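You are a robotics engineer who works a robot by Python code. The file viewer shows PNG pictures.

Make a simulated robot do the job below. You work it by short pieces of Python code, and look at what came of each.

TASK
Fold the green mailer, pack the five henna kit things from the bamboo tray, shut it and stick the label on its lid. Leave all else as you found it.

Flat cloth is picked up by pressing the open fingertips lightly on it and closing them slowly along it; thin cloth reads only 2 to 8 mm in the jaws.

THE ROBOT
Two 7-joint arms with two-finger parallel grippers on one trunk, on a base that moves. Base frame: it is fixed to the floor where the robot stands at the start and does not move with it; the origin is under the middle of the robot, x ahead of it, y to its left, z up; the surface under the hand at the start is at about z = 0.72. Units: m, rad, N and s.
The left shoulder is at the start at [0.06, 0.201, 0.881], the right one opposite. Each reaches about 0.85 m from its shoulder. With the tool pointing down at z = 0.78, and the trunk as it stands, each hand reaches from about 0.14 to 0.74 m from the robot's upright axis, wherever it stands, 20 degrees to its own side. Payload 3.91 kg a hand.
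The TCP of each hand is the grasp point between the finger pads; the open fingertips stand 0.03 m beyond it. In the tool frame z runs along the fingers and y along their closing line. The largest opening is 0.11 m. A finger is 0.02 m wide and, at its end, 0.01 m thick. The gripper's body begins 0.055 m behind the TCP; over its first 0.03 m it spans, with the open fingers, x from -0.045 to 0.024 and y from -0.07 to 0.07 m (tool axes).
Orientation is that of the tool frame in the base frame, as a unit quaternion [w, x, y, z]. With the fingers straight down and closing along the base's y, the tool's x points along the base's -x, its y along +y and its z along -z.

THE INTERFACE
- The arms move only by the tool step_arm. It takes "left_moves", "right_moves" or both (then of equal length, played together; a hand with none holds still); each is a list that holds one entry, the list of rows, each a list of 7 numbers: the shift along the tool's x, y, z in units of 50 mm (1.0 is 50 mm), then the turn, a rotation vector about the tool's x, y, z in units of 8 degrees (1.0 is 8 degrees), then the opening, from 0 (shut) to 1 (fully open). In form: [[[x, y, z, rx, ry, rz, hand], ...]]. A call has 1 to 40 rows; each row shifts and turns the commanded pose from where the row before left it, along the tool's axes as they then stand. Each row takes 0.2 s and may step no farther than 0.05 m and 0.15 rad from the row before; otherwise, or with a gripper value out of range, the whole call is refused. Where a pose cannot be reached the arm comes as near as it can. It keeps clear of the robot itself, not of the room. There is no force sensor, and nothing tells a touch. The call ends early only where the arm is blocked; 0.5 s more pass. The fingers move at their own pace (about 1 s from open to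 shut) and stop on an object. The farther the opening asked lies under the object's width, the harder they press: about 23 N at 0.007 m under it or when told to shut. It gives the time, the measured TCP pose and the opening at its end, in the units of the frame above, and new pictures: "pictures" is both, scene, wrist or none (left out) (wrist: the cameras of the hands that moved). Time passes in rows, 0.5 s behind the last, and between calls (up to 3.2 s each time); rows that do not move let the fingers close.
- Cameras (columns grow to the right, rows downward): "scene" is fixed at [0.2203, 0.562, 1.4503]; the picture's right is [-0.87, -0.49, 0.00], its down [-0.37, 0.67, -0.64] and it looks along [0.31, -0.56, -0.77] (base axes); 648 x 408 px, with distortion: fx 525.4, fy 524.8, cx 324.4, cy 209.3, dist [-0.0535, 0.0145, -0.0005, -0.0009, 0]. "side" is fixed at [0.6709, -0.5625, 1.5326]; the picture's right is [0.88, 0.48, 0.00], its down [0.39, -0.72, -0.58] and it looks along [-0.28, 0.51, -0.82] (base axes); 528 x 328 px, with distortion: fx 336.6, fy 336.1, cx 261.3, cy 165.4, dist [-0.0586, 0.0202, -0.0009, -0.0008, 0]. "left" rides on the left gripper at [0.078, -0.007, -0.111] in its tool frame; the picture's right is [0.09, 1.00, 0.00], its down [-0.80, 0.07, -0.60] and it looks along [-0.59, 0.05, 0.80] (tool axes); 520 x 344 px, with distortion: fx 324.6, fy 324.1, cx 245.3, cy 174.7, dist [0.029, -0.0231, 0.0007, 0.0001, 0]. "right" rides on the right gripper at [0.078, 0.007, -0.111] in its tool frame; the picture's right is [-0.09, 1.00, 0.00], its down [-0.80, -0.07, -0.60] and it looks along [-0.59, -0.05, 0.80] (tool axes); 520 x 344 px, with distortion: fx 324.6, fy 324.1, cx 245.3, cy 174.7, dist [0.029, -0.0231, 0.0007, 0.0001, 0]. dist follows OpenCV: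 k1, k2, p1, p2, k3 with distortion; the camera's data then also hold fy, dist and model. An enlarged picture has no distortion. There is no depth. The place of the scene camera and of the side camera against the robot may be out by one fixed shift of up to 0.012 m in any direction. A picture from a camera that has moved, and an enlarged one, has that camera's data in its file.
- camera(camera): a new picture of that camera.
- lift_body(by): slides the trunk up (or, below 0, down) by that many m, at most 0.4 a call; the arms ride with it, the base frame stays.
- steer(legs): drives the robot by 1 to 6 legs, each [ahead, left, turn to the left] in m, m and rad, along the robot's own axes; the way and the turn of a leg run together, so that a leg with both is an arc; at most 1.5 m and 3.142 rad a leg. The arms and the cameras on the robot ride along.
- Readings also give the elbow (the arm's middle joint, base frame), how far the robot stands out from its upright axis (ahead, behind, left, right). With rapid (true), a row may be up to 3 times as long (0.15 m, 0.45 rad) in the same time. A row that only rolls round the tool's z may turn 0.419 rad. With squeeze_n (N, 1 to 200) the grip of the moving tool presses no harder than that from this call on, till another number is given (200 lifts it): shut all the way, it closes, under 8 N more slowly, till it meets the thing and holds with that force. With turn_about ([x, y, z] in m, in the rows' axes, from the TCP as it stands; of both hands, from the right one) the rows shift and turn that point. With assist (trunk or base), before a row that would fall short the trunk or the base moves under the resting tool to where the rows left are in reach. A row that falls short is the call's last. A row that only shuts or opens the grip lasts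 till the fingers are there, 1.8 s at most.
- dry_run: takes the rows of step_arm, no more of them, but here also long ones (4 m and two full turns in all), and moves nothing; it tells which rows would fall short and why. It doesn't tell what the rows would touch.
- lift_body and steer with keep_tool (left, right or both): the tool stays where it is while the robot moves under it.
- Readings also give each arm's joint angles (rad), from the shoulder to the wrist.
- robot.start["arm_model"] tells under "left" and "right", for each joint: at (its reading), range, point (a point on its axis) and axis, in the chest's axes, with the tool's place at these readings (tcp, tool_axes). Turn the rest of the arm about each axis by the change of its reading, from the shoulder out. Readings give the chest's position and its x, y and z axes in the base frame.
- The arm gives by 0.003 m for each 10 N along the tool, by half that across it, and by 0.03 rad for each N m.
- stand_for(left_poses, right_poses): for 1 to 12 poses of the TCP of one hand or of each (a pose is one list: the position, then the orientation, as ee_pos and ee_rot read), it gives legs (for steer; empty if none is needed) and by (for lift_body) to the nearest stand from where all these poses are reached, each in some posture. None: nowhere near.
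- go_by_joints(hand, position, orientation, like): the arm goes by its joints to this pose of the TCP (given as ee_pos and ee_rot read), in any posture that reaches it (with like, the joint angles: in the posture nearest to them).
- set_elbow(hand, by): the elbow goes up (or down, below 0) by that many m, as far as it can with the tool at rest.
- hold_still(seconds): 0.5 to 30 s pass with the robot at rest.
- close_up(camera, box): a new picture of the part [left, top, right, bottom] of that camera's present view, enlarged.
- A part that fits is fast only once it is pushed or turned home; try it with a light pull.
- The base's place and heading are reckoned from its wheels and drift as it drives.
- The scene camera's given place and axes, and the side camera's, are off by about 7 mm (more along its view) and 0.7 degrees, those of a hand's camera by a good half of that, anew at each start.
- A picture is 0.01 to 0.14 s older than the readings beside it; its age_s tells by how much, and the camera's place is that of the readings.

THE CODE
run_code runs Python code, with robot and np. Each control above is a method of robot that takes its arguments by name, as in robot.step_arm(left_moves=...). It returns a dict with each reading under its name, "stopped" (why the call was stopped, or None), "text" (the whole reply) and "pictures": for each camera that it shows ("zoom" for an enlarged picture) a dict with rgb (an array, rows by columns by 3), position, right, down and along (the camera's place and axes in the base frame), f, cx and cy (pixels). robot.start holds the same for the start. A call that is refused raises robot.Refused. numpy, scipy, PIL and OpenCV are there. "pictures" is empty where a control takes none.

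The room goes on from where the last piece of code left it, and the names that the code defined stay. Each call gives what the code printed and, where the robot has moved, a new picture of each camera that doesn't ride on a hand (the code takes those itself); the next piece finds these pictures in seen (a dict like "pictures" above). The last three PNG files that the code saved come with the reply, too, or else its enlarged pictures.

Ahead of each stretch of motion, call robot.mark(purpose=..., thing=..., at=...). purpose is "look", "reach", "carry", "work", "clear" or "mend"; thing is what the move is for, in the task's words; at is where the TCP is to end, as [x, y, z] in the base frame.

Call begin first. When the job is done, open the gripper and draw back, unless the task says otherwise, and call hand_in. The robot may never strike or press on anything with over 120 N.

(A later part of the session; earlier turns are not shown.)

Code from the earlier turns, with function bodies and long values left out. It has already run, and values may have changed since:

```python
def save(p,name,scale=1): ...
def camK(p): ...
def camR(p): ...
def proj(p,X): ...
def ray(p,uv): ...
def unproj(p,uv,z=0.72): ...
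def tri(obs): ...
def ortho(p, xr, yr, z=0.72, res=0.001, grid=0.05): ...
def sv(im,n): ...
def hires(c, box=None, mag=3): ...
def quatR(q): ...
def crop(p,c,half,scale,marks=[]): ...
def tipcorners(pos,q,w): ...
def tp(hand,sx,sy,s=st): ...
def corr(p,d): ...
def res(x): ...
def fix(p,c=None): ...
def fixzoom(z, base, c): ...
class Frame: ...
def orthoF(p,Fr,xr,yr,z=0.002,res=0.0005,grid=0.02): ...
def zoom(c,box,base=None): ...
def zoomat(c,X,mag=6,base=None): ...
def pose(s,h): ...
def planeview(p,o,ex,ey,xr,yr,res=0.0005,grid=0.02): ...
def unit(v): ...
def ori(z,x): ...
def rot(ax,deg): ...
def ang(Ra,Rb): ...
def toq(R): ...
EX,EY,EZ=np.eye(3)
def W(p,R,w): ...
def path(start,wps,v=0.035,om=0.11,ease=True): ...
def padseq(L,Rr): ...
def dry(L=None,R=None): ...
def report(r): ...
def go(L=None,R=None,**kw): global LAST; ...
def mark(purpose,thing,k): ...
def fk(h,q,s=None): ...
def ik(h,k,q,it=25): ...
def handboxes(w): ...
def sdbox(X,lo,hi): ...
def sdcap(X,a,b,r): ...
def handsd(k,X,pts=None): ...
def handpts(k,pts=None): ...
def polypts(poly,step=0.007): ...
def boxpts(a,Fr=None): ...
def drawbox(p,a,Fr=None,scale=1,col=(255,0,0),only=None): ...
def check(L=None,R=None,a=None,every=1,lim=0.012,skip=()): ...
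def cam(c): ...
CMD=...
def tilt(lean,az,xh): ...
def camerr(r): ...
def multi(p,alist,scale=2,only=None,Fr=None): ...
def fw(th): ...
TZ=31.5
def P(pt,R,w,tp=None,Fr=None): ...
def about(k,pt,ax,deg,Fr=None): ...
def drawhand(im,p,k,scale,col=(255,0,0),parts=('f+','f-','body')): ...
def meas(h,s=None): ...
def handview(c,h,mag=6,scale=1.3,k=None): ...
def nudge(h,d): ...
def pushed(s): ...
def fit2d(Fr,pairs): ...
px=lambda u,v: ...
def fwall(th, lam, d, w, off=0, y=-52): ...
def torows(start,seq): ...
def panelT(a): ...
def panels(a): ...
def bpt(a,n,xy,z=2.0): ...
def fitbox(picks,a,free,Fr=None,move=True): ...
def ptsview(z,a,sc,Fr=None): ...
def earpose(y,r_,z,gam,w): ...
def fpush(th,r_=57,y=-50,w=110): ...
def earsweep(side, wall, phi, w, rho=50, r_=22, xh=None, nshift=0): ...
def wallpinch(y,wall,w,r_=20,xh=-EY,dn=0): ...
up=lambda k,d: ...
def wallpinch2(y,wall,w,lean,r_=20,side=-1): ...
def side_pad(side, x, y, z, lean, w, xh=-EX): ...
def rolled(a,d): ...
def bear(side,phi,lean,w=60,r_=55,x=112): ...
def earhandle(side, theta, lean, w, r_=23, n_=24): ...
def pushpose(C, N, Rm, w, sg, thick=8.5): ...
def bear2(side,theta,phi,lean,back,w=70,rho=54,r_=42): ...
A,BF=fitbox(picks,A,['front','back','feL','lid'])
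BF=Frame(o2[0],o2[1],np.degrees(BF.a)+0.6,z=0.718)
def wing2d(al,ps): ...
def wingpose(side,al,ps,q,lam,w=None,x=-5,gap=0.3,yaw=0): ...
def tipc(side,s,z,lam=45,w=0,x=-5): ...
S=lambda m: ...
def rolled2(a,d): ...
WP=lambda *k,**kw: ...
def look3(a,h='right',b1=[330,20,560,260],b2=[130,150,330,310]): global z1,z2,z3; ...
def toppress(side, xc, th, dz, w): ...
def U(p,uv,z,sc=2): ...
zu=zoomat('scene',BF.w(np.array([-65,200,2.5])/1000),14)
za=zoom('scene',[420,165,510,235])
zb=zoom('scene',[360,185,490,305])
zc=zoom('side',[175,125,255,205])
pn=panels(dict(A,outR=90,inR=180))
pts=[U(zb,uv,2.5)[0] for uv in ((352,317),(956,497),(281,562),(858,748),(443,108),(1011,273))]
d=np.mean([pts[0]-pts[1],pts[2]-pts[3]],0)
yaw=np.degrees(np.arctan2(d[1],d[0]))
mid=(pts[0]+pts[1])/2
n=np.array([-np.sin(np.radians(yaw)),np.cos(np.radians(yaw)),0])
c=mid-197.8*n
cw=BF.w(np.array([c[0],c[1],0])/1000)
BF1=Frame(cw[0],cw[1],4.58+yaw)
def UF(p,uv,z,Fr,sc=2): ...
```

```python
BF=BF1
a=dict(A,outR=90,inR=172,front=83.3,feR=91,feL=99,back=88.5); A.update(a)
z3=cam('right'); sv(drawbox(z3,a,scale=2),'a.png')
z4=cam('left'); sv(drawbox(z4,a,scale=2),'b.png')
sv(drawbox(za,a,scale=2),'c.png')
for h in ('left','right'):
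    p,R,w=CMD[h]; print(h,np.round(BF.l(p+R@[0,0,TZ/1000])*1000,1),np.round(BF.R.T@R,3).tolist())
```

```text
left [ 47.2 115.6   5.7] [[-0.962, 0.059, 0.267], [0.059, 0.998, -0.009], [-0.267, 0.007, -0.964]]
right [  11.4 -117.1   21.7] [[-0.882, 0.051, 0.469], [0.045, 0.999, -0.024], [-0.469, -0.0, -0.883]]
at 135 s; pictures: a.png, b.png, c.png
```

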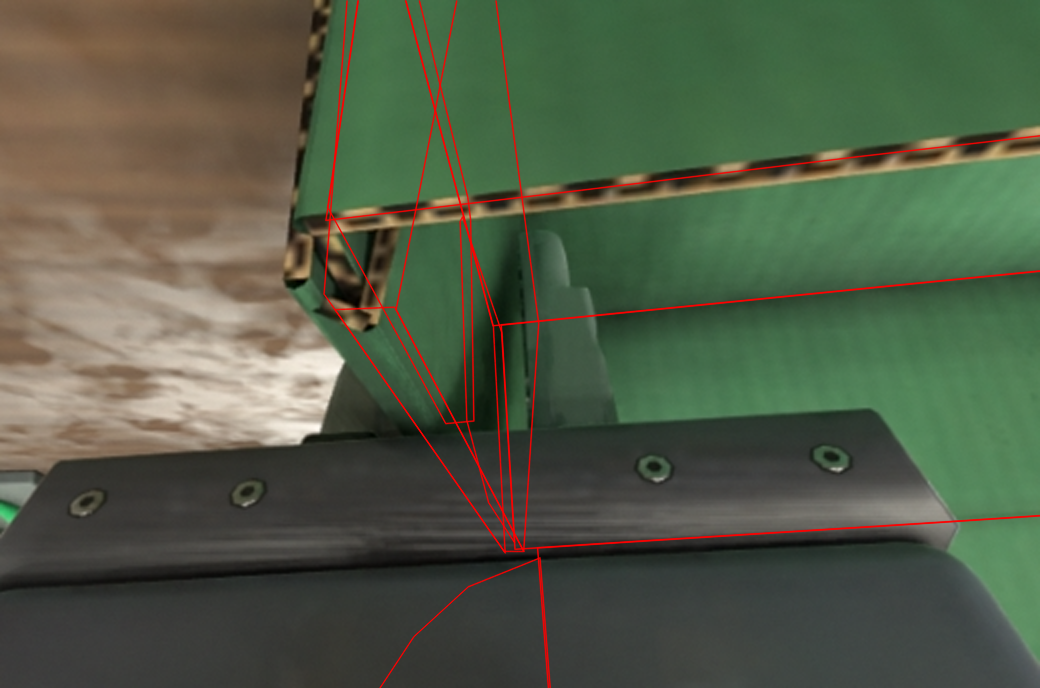

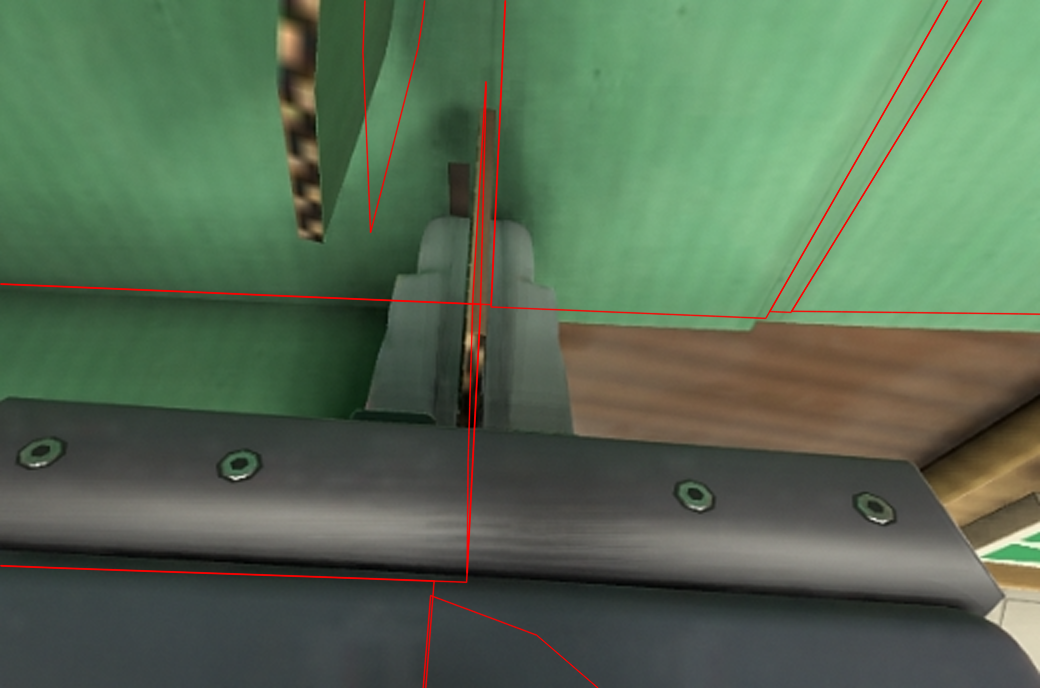

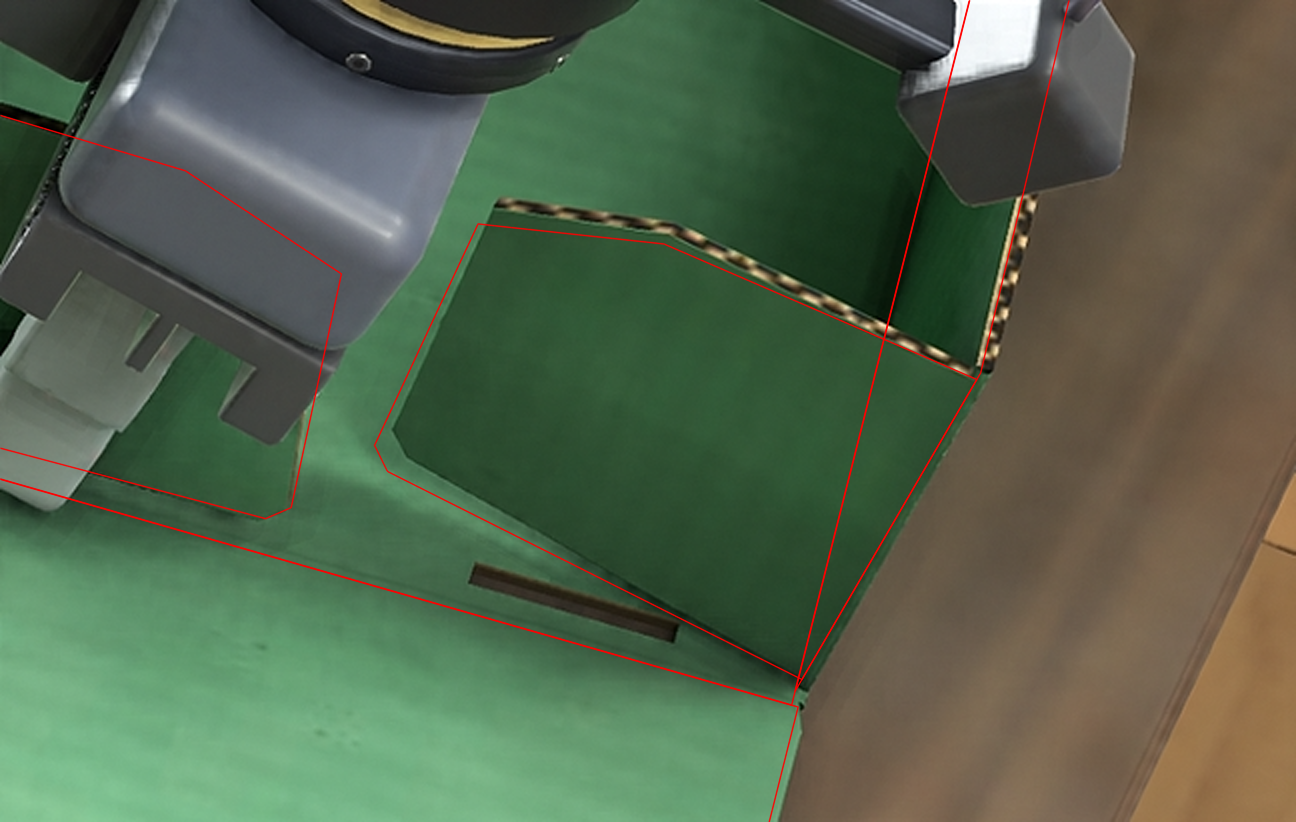

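```python
A['feL']=104
def toppress(side,xc,th,dz,w,y=117):
    return P((xc,side*y,81.5-dz),tilt(th,180,-EX),w,(24,0,TZ-85))
kr=toppress(-1,-47,28,0.5,0,118.5)
print(np.round(BF.l(kr[0]+kr[1]@[0,0,TZ/1000])*1000,1))
mark('mend','right side wall of the green mailer',kr)
k0=CMD['right']
go(None,[(k0[0],k0[1],0.0095),(kr[0]+[0,0,0.003],kr[1],0.0),kr],squeeze_n=12)
Rl=tilt(16,180,-EX)
l0=CMD['left']; lo=(l0[0]+[0,0,0.004],l0[1],0.054)
k1=P((4.5,117,23),Rl,54); k2=P((4.5,117,23),Rl,0); k3=P((4.5,117,11),Rl,0)
seq=[lo,lo]+path(lo,[k1],v=0.02)
check(seq,None,A)
mark('mend','front and back walls of the green mailer',k1)
go(seq,None,squeeze_n=14)
a=dict(A,back=84,inR=180)
z4=cam('left'); sv(drawbox(z4,a,scale=2),'b.png')
za=zoom('scene',[420,165,510,235]); sv(drawbox(za,a,scale=2),'c.png')
```

```text
[  14.1 -118.5   17.2]
left tip(box mm) [ 47.2 117.4  10. ] err mm [0.3 2.  2.8] err deg [-0.5 -0.3  0.3] w 2.4 q [-0.78  0.83 -0.36  1.65 -0.31  0.66  0.8 ]
right tip(box mm) [  13.9 -119.5   20.8] err mm [ 0.4 -1.1  2.3] err deg [-0.  -0.1  0.2] w 8.9 q [-0.29  0.42 -0.45  2.03 -0.16  0.22 -0.14]
t 136.1 stopped None chest z 0.8814
rows 5 joint margin {'left': [np.float64(0.89), 4, 4], 'right': [np.float64(0.63), 4, 4]} end q {'left': [-0.9, 0.77, -0.41, 1.76, -0.32, 0.66, 0.93], 'right': [-0.27, 0.43, -0.43, 2.03, -0.16, 0.21, -0.15]}
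  near: right/F+/inR -7.0@0, right/F+/spR -4.5@0, right/F+/feR -2.8@0, right/F-/outR -1.5@0, right/f-/outR -1.5@0, right/F-/spR -1.5@0, right/F-/beR -1.1@0, right/f-/beR -1.1@0, right/f+/inR 0.5@0, right/f+/beR 0.5@0, right/F+/beR 1.1@0, right/f+/outR 1.5@0, right/F+/outR 1.5@0, right/body/spR 2.1@0, right/body/inR 2.2@0, right/F-/feR 2.6@0, right/body/outR 2.8@0, right/f+/feR 3.4@0, right/body/feR 3.9@0, right/f-/feR 4.4@0, right/F-/inR 4.5@0, left/f-/base 7.1@0, left/table 8.3@0, left/f+/outL 8.7@0, left/F-/feL 9.2@4, left/f-/feL 9.2@4, right/f-/inR 10.3@0
left tip(box mm) [  4.4 118.2  25.3] err mm [0.2 1.5 0.8] err deg [-0.4 -0.2 -0.4] w 53.8 q [-0.9   0.75 -0.41  1.78 -0.32  0.65  0.93]
right tip(box mm) [  14.  -119.5   20.8] err mm [ 0.6 -1.   2.3] err deg [ 0.  -0.1  0.1] w 8.9 q [-0.29  0.42 -0.45  2.03 -0.16  0.22 -0.14]
t 137.5 stopped None chest z 0.8812
at 138 s; pictures: scene, side, b.png, c.png
```

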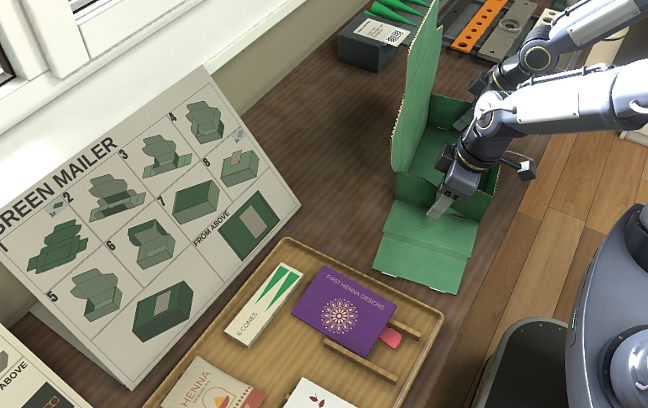

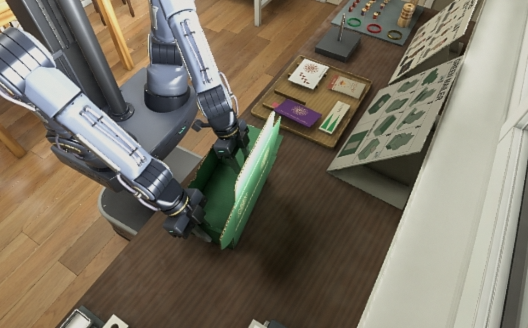

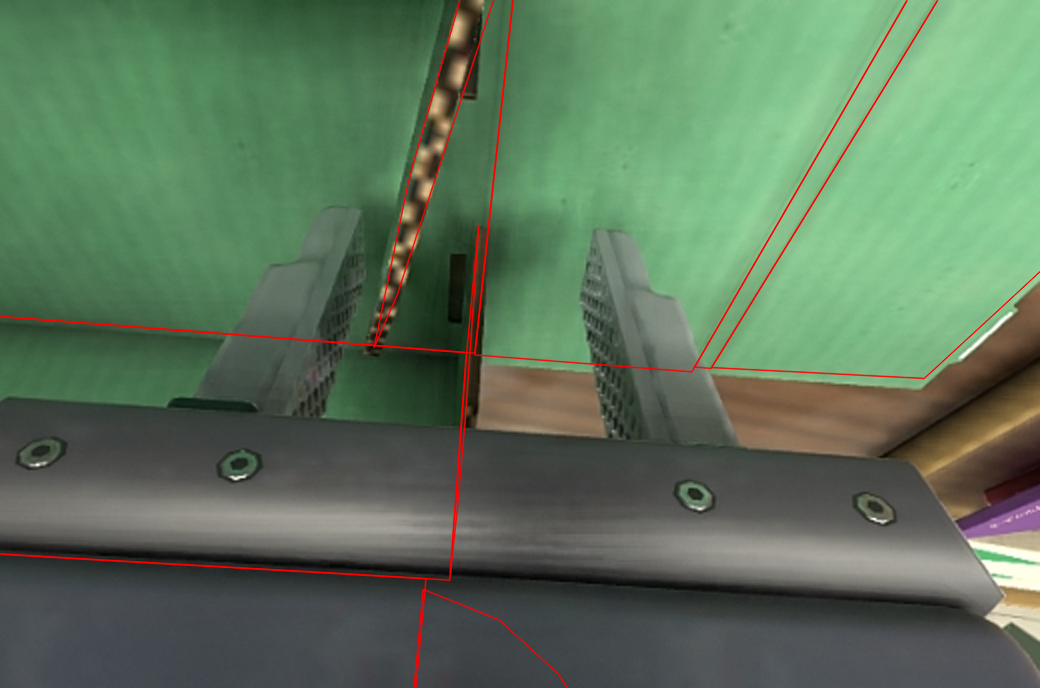

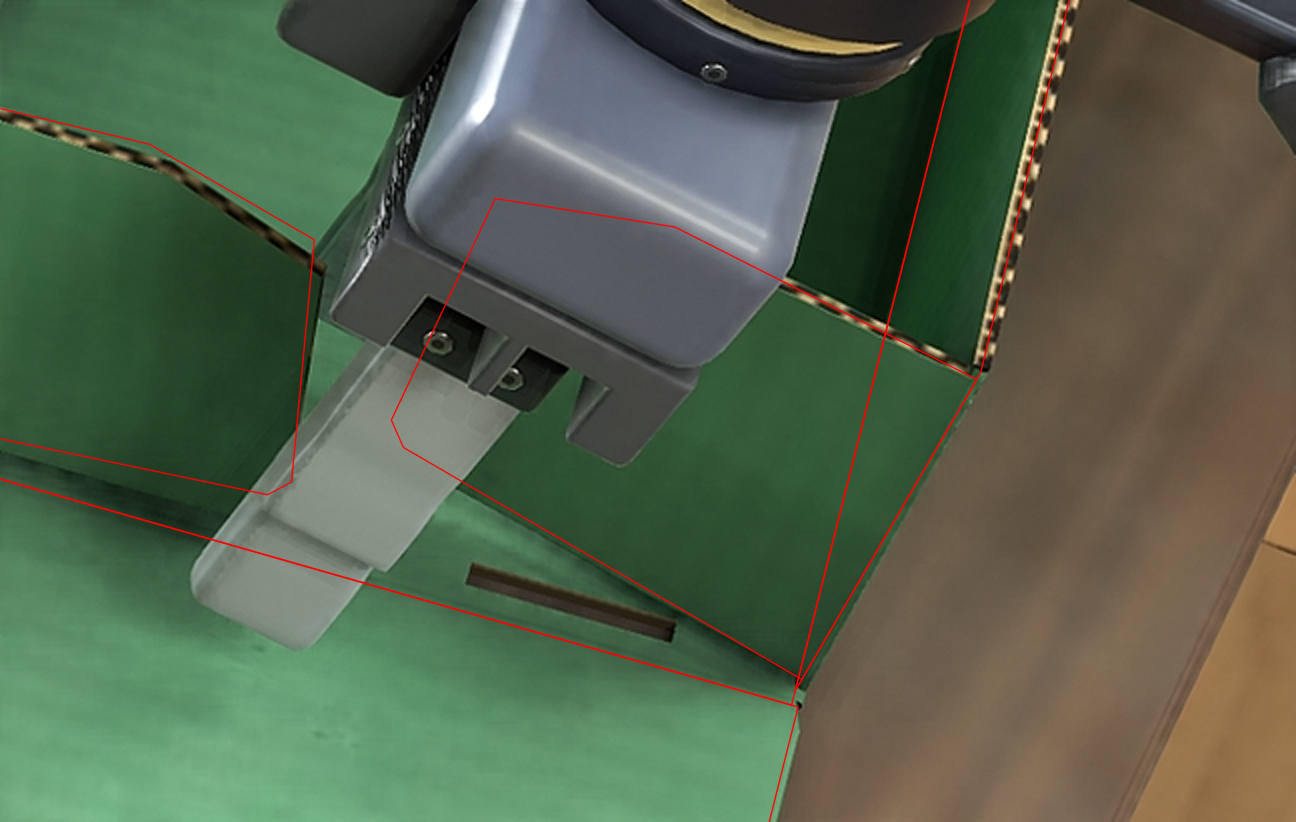

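```python
k2=P((2.5,116.5,23),Rl,0); k3=P((3.5,116.5,11),Rl,0)
kk=(k2[0],k2[1],0.054)
seq=[(k2[0],k2[1],0.02),k2]+path(k2,[k3],v=0.006)
mark('mend','front and back walls of the green mailer',k3)
go(seq,None)
a=dict(A,back=89,front=89,inR=180,feL=90)
za=zoom('scene',[420,165,510,235]); sv(drawbox(za,a,scale=2),'c.png')
z=zoom('right',[150,100,270,225]); save(z,'a.png',2)
zc=zoom('scene',[420,85,500,145]); save(zc,'b.png',2)
```

```text
left tip(box mm) [  3.1 116.9  21. ] err mm [-0.1  0.5  8.5] err deg [-0.1 -0.2 -0.1] w 2.9 q [-0.91  0.77 -0.41  1.77 -0.32  0.65  0.94]
right tip(box mm) [  14.1 -119.4   20.7] err mm [ 0.7 -0.9  2.2] err deg [-0.1 -0.1  0. ] w 8.9 q [-0.29  0.42 -0.45  2.02 -0.16  0.22 -0.14]
t 140.7 stopped None chest z 0.8805
at 141 s; pictures: scene, side, c.png, a.png, b.png
```

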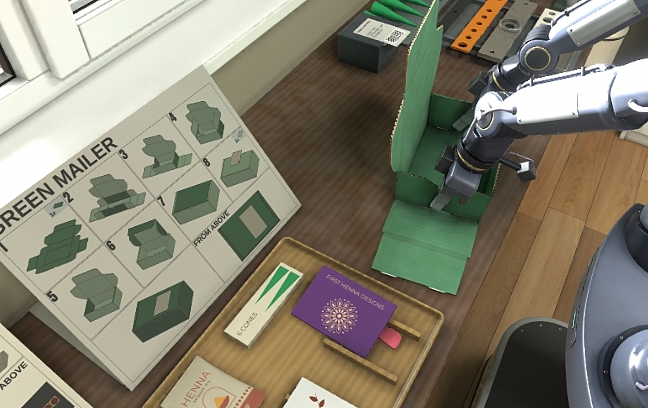

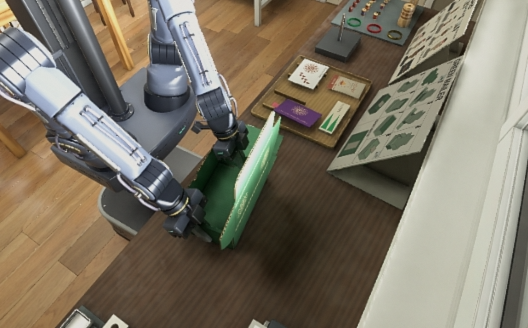

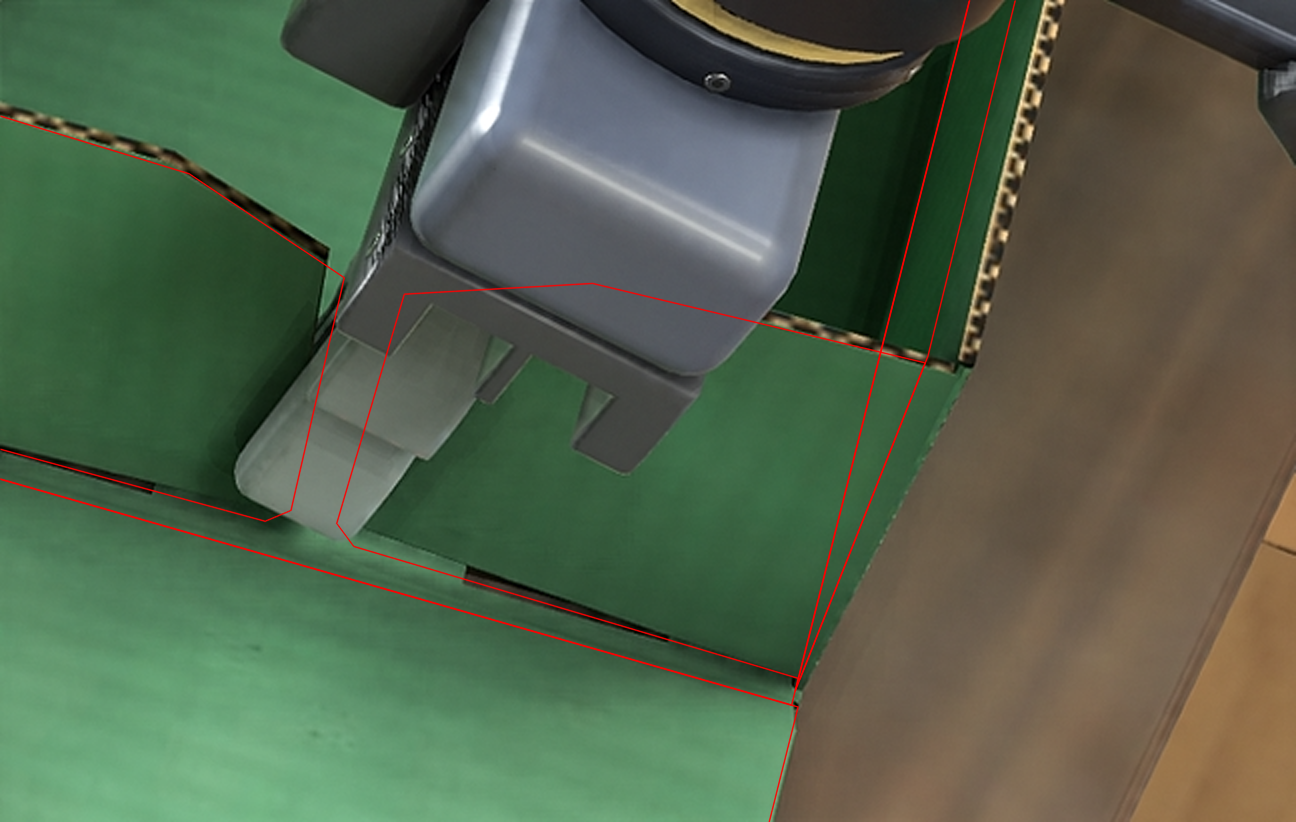

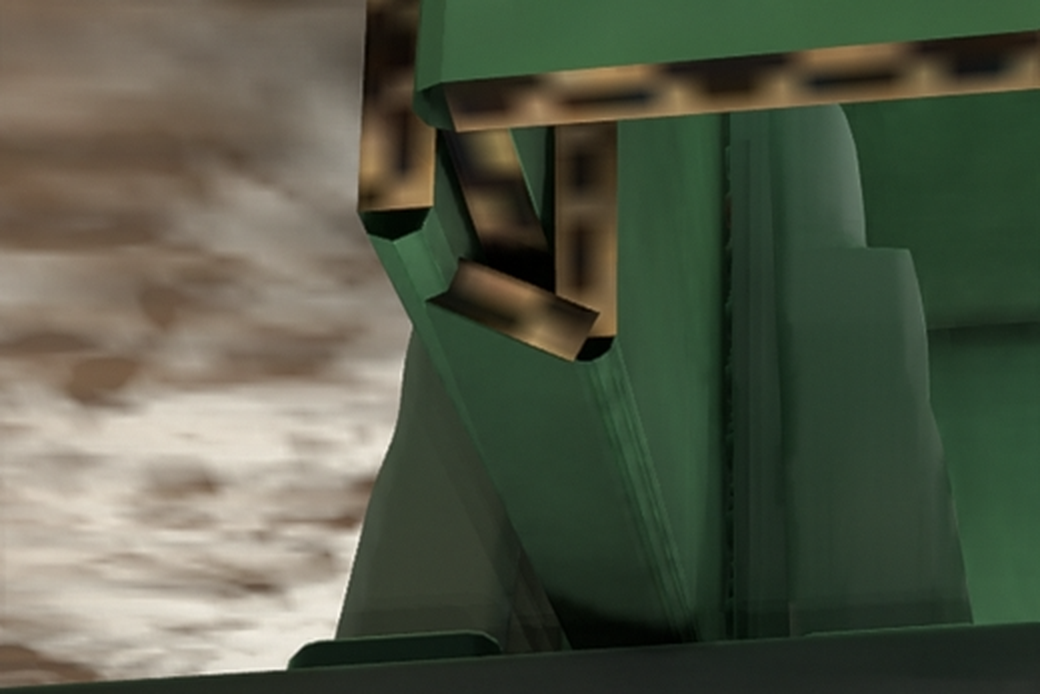

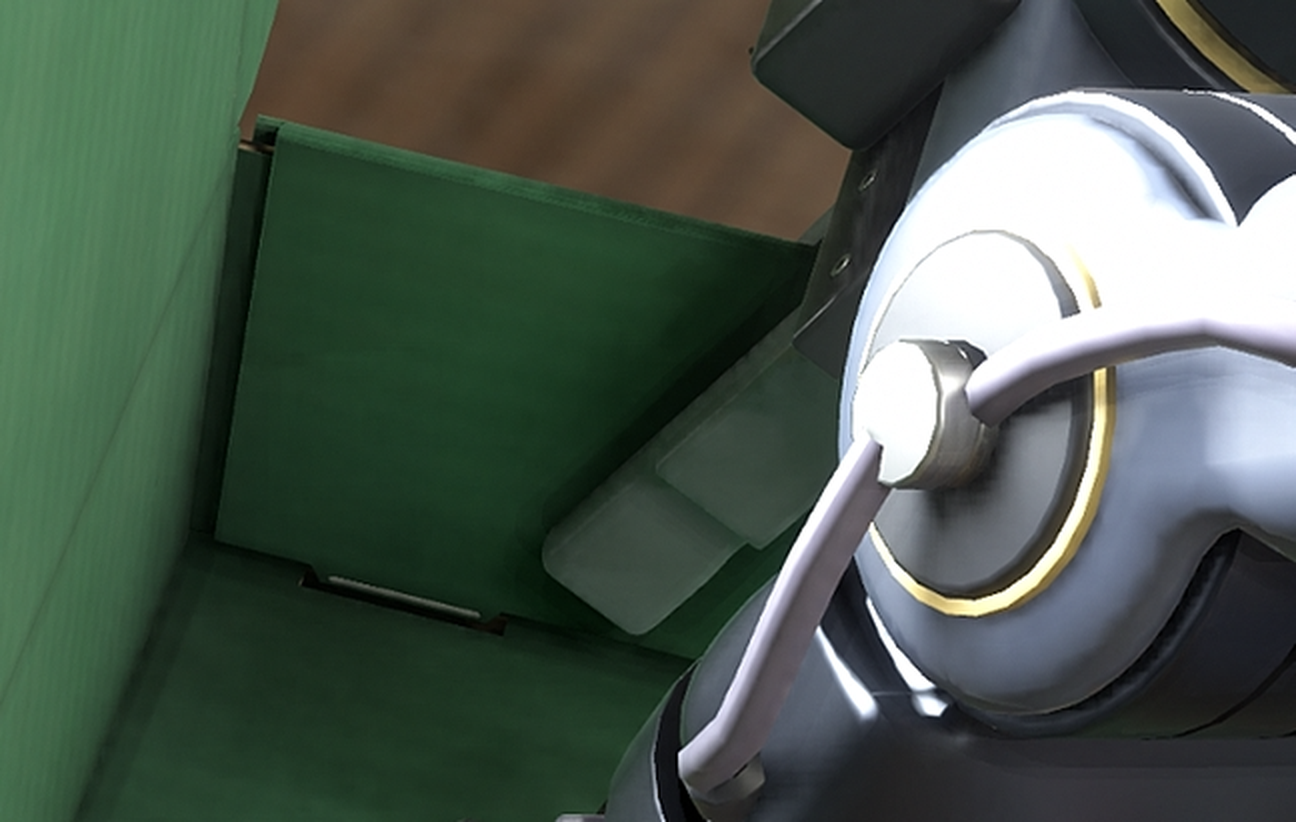

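```python
k4=P((5,116.5,11),Rl,0)
mark('mend','front and back walls of the green mailer',k4)
go([k4]*3,None,squeeze_n=6)
za=zoom('scene',[420,165,510,235]); sv(drawbox(za,a,scale=2),'c.png')
z=zoom('right',[150,100,270,225]); save(z,'a.png',2)
```

```text
left tip(box mm) [  4.  115.5  19. ] err mm [-0.7 -0.9  6.5] err deg [-0.1 -0.1 -0.1] w 2.9 q [-0.9   0.78 -0.41  1.77 -0.32  0.64  0.94]
right tip(box mm) [  14.1 -119.4   20.7] err mm [ 0.7 -0.9  2.2] err deg [-0.1 -0.1  0. ] w 8.9 q [-0.29  0.42 -0.45  2.03 -0.16  0.22 -0.14]
t 141.7 stopped None chest z 0.8804
at 142 s; pictures: scene, side, c.png, a.png
```

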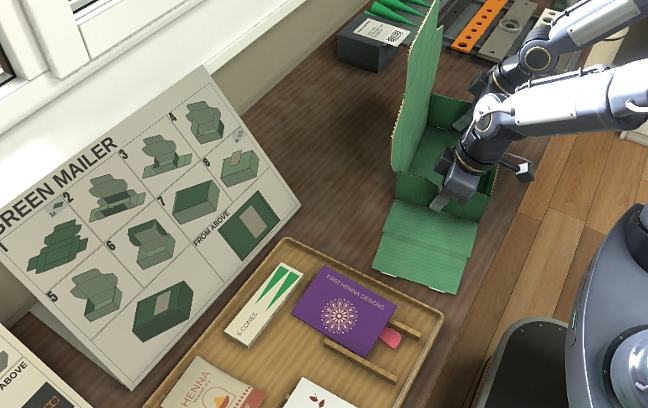

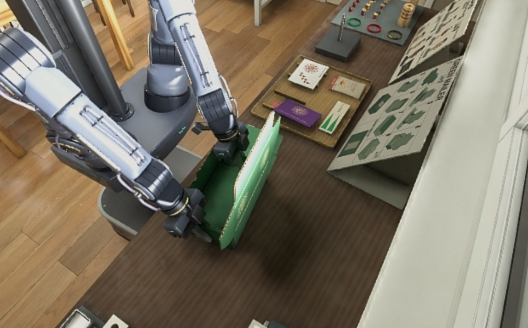

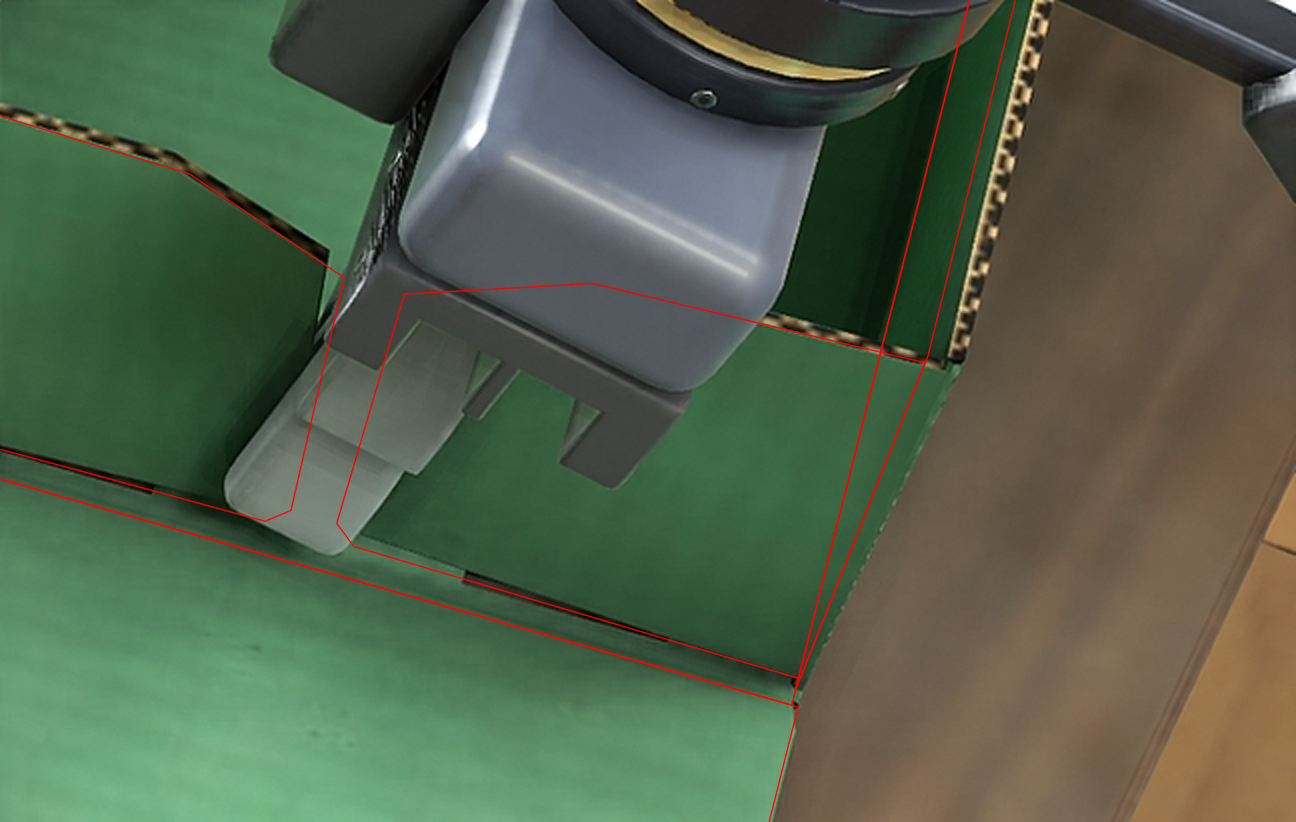

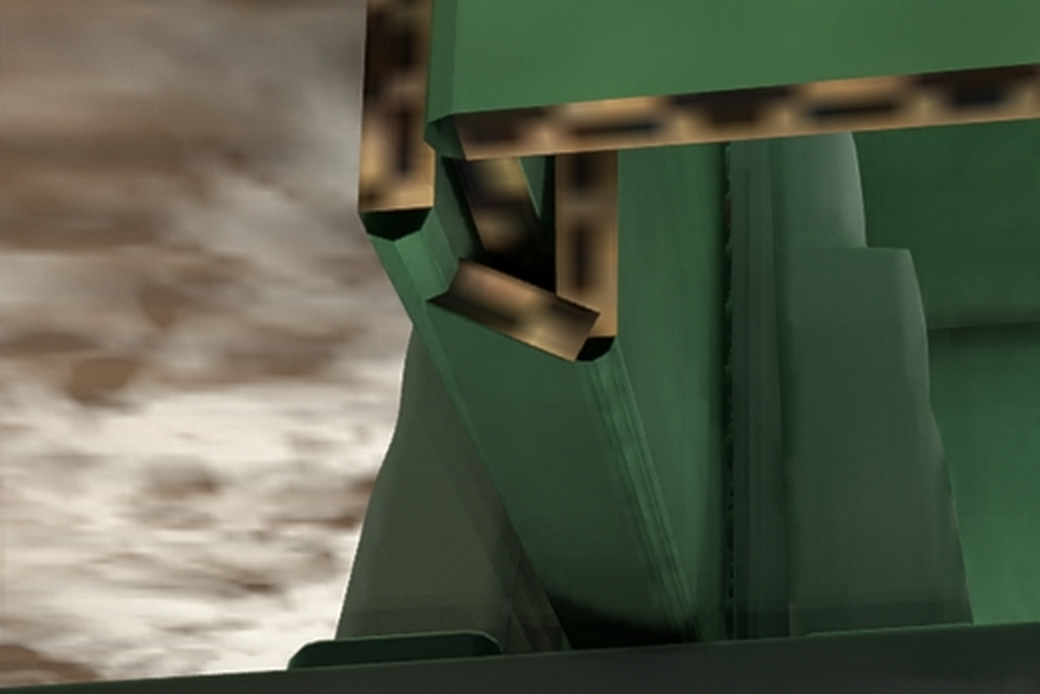

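```python
k5=P((6,116.5,8),Rl,0)
kr2=toppress(-1,-47,28,10,0,118.5); kr1=toppress(-1,-47,28,5,0,118.5)
mark('work','right side wall of the green mailer',kr2)
go([k5]*5,[CMD['right'],kr1,kr2,kr2,kr2],squeeze_n=7)
z=zoom('right',[150,100,270,225]); save(z,'a.png',2)
zc=zoom('scene',[420,85,500,145]); save(zc,'b.png',2)
za=zoom('scene',[420,165,510,235]); sv(drawbox(za,a,scale=2),'c.png')
```

```text
left tip(box mm) [  5.7 116.5  13.9] err mm [-0.  -0.   4.4] err deg [-0.  -0.2  0. ] w 3.3 q [-0.9   0.78 -0.41  1.77 -0.32  0.63  0.94]
right tip(box mm) [  14.  -118.5   21. ] err mm [ 0.5 -0.1 11.9] err deg [ 0.1 -0.3 -0. ] w 9.0 q [-0.28  0.43 -0.44  2.03 -0.16  0.21 -0.14]
t 142.7 stopped None chest z 0.8807
at 143 s; pictures: scene, side, a.png, b.png, c.png
```

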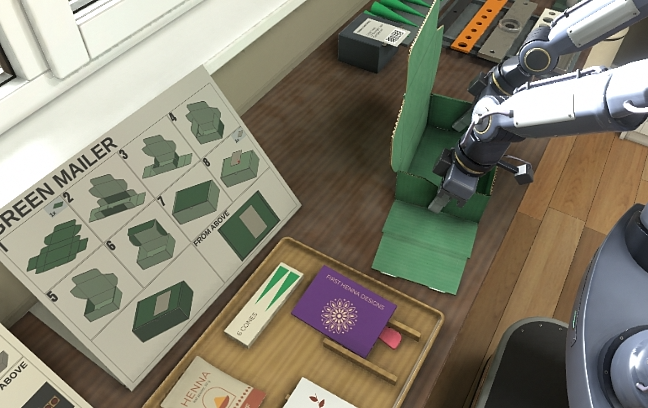

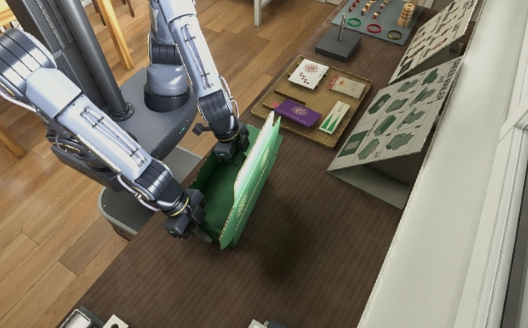

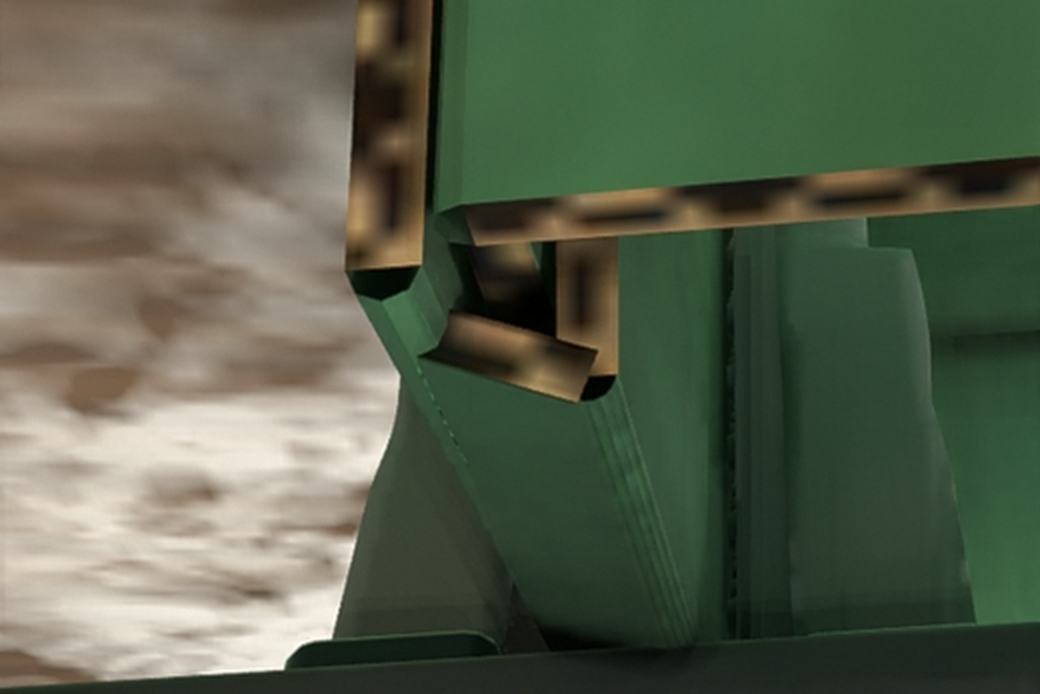

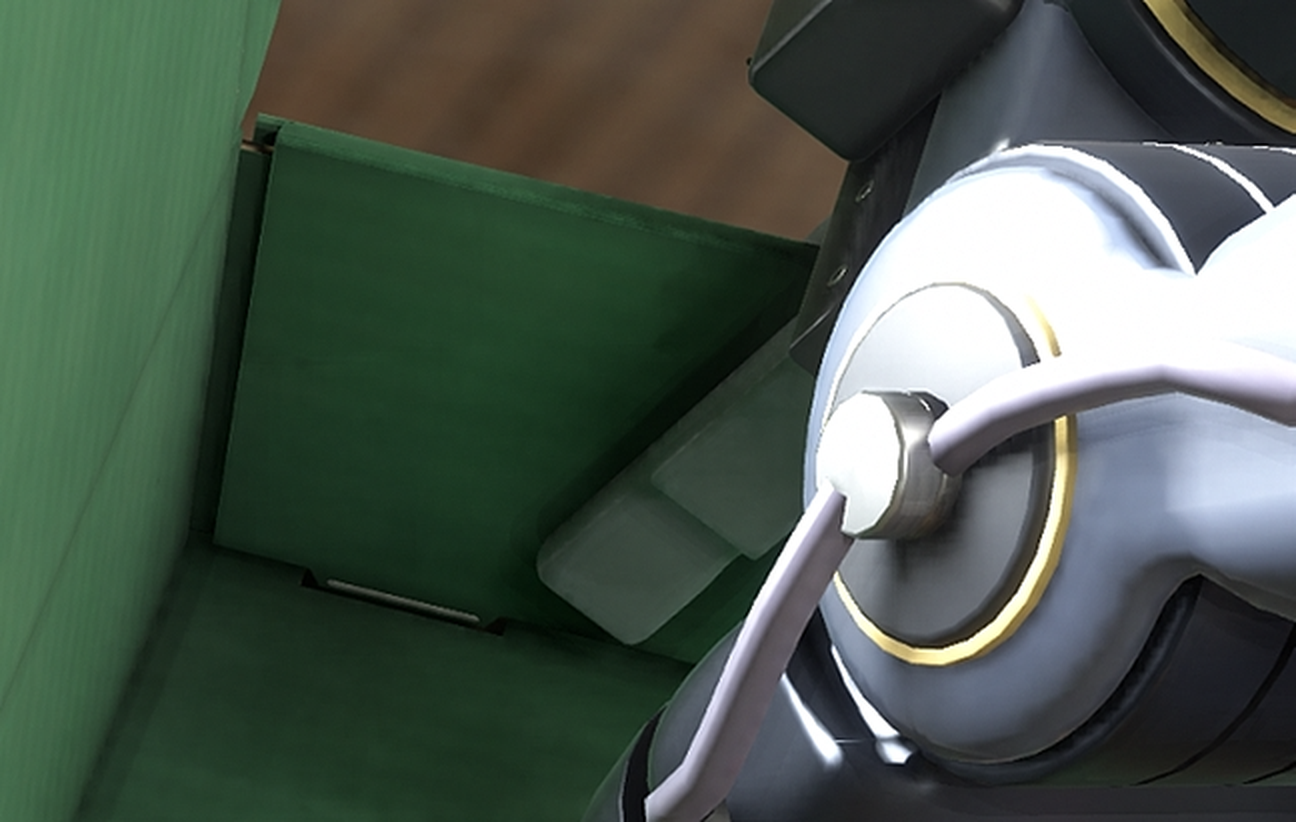

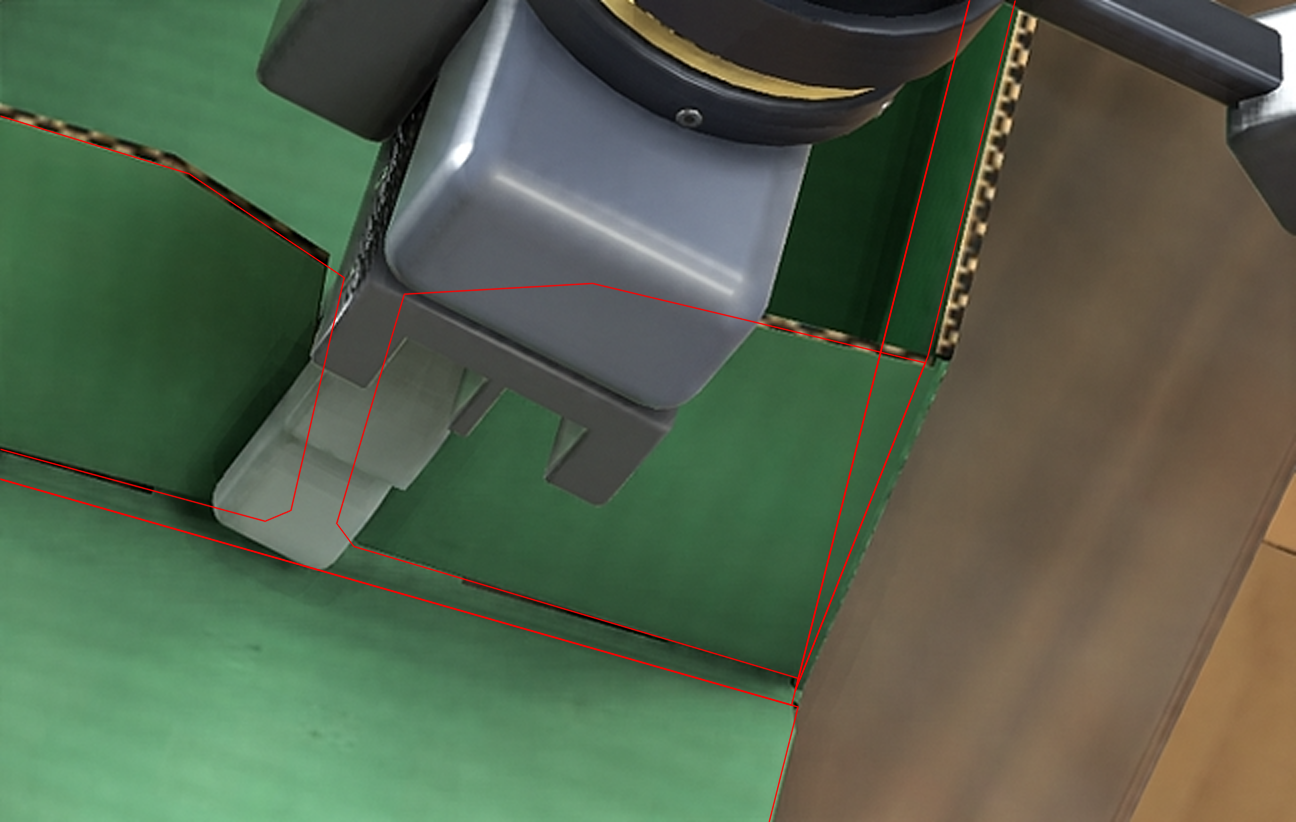

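```python
seq=[toppress(-1,-47,28,3,14,121),toppress(-1,-47,28,1,14,123.2),toppress(-1,-47,28,1,14,123.2),toppress(-1,-47,28,5,14,123.2),toppress(-1,-47,28,9,14,123.2),toppress(-1,-47,28,9,14,123.2)]
mark('work','right side wall of the green mailer',seq[-1])
go(None,seq,squeeze_n=200)
z=zoom('right',[150,100,270,225]); save(z,'a.png',2)
zc=zoom('scene',[420,85,500,145]); save(zc,'b.png',2)
```

```text
left tip(box mm) [  6.  116.7  13.4] err mm [0.3 0.2 3.9] err deg [-0.  -0.1  0. ] w 2.9 q [-0.9   0.78 -0.41  1.77 -0.32  0.63  0.94]
right tip(box mm) [  13.9 -120.3   18.2] err mm [0.8 2.8 8.3] err deg [0.2 0.6 0.2] w 14.6 q [-0.26  0.43 -0.42  2.01 -0.16  0.23 -0.16]
t 144.2 stopped None chest z 0.8808
at 144 s; pictures: scene, side, a.png, b.png
```

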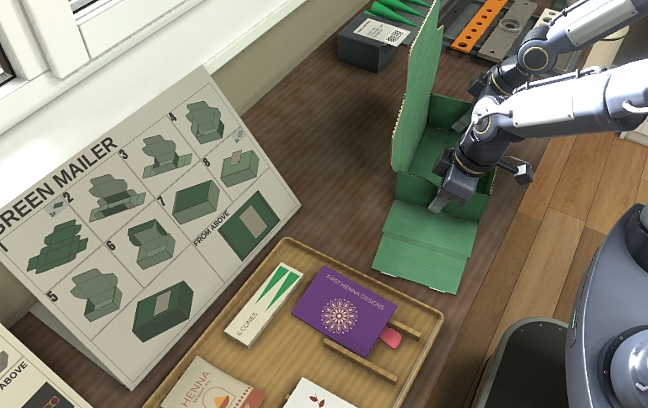

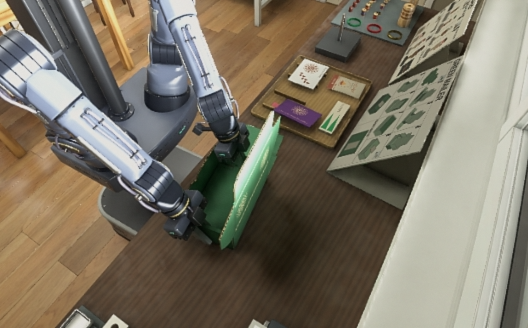

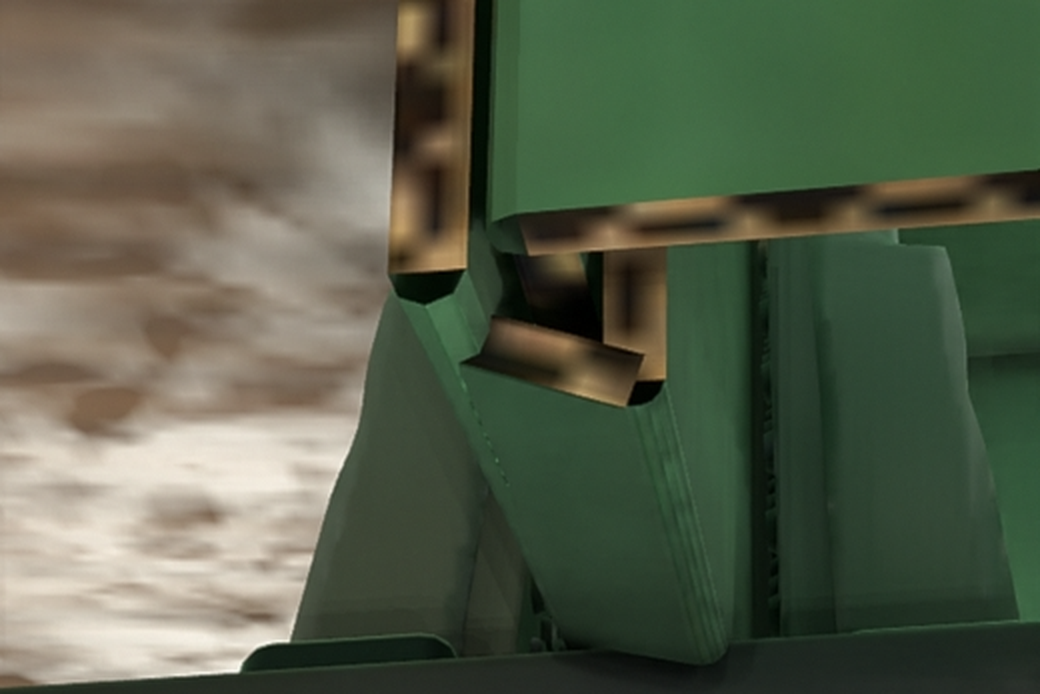

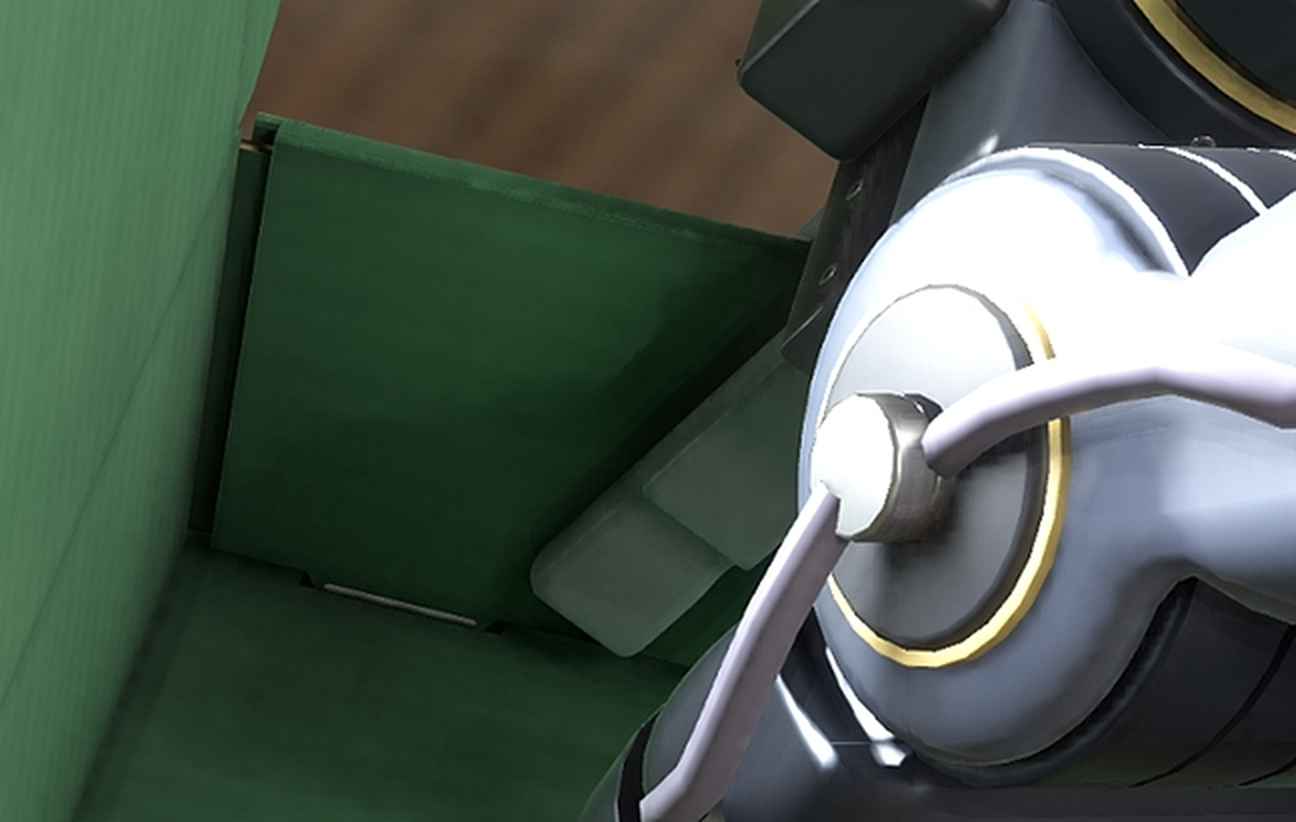

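```python
def toppress2(side,xc,dz,w,y,roll,th=28):
    k=toppress(side,xc,th,dz,w,y)
    return about(k,(xc,side*y,81.5-dz),EX,side*roll)
t=toppress2(-1,-47,3,14,122,4); print(np.round(BF.l(t[0]+t[1]@[0,0,TZ/1000])*1000,1))
seq=[toppress2(-1,-47,2.5,14,122.5,1),toppress2(-1,-47,2.5,14,122,4),toppress2(-1,-47,2.5,14,122,4),toppress2(-1,-47,6,14,122,4),toppress2(-1,-47,10,14,122,4),toppress2(-1,-47,10,14,122,4)]
mark('work','right side wall of the green mailer',seq[-1])
go(None,seq)
z=zoom('right',[150,100,270,225]); save(z,'a.png',2)
zc=zoom('scene',[420,85,500,145]); save(zc,'b.png',2)
```

```text
[  14.1 -126.4   14.9]
left tip(box mm) [  5.3 117.1  13.8] err mm [-0.2  0.6  4.3] err deg [-0.  -0.   0.1] w 2.9 q [-0.9   0.78 -0.41  1.77 -0.32  0.63  0.94]
right tip(box mm) [  15.5 -122.1   16.6] err mm [2.3 3.7 7.6] err deg [0.8 0.5 0.7] w 15.4 q [-0.37  0.46 -0.53  2.02 -0.2   0.21 -0.11]
t 145.5 stopped None chest z 0.8811
at 146 s; pictures: scene, side, a.png, b.png
```

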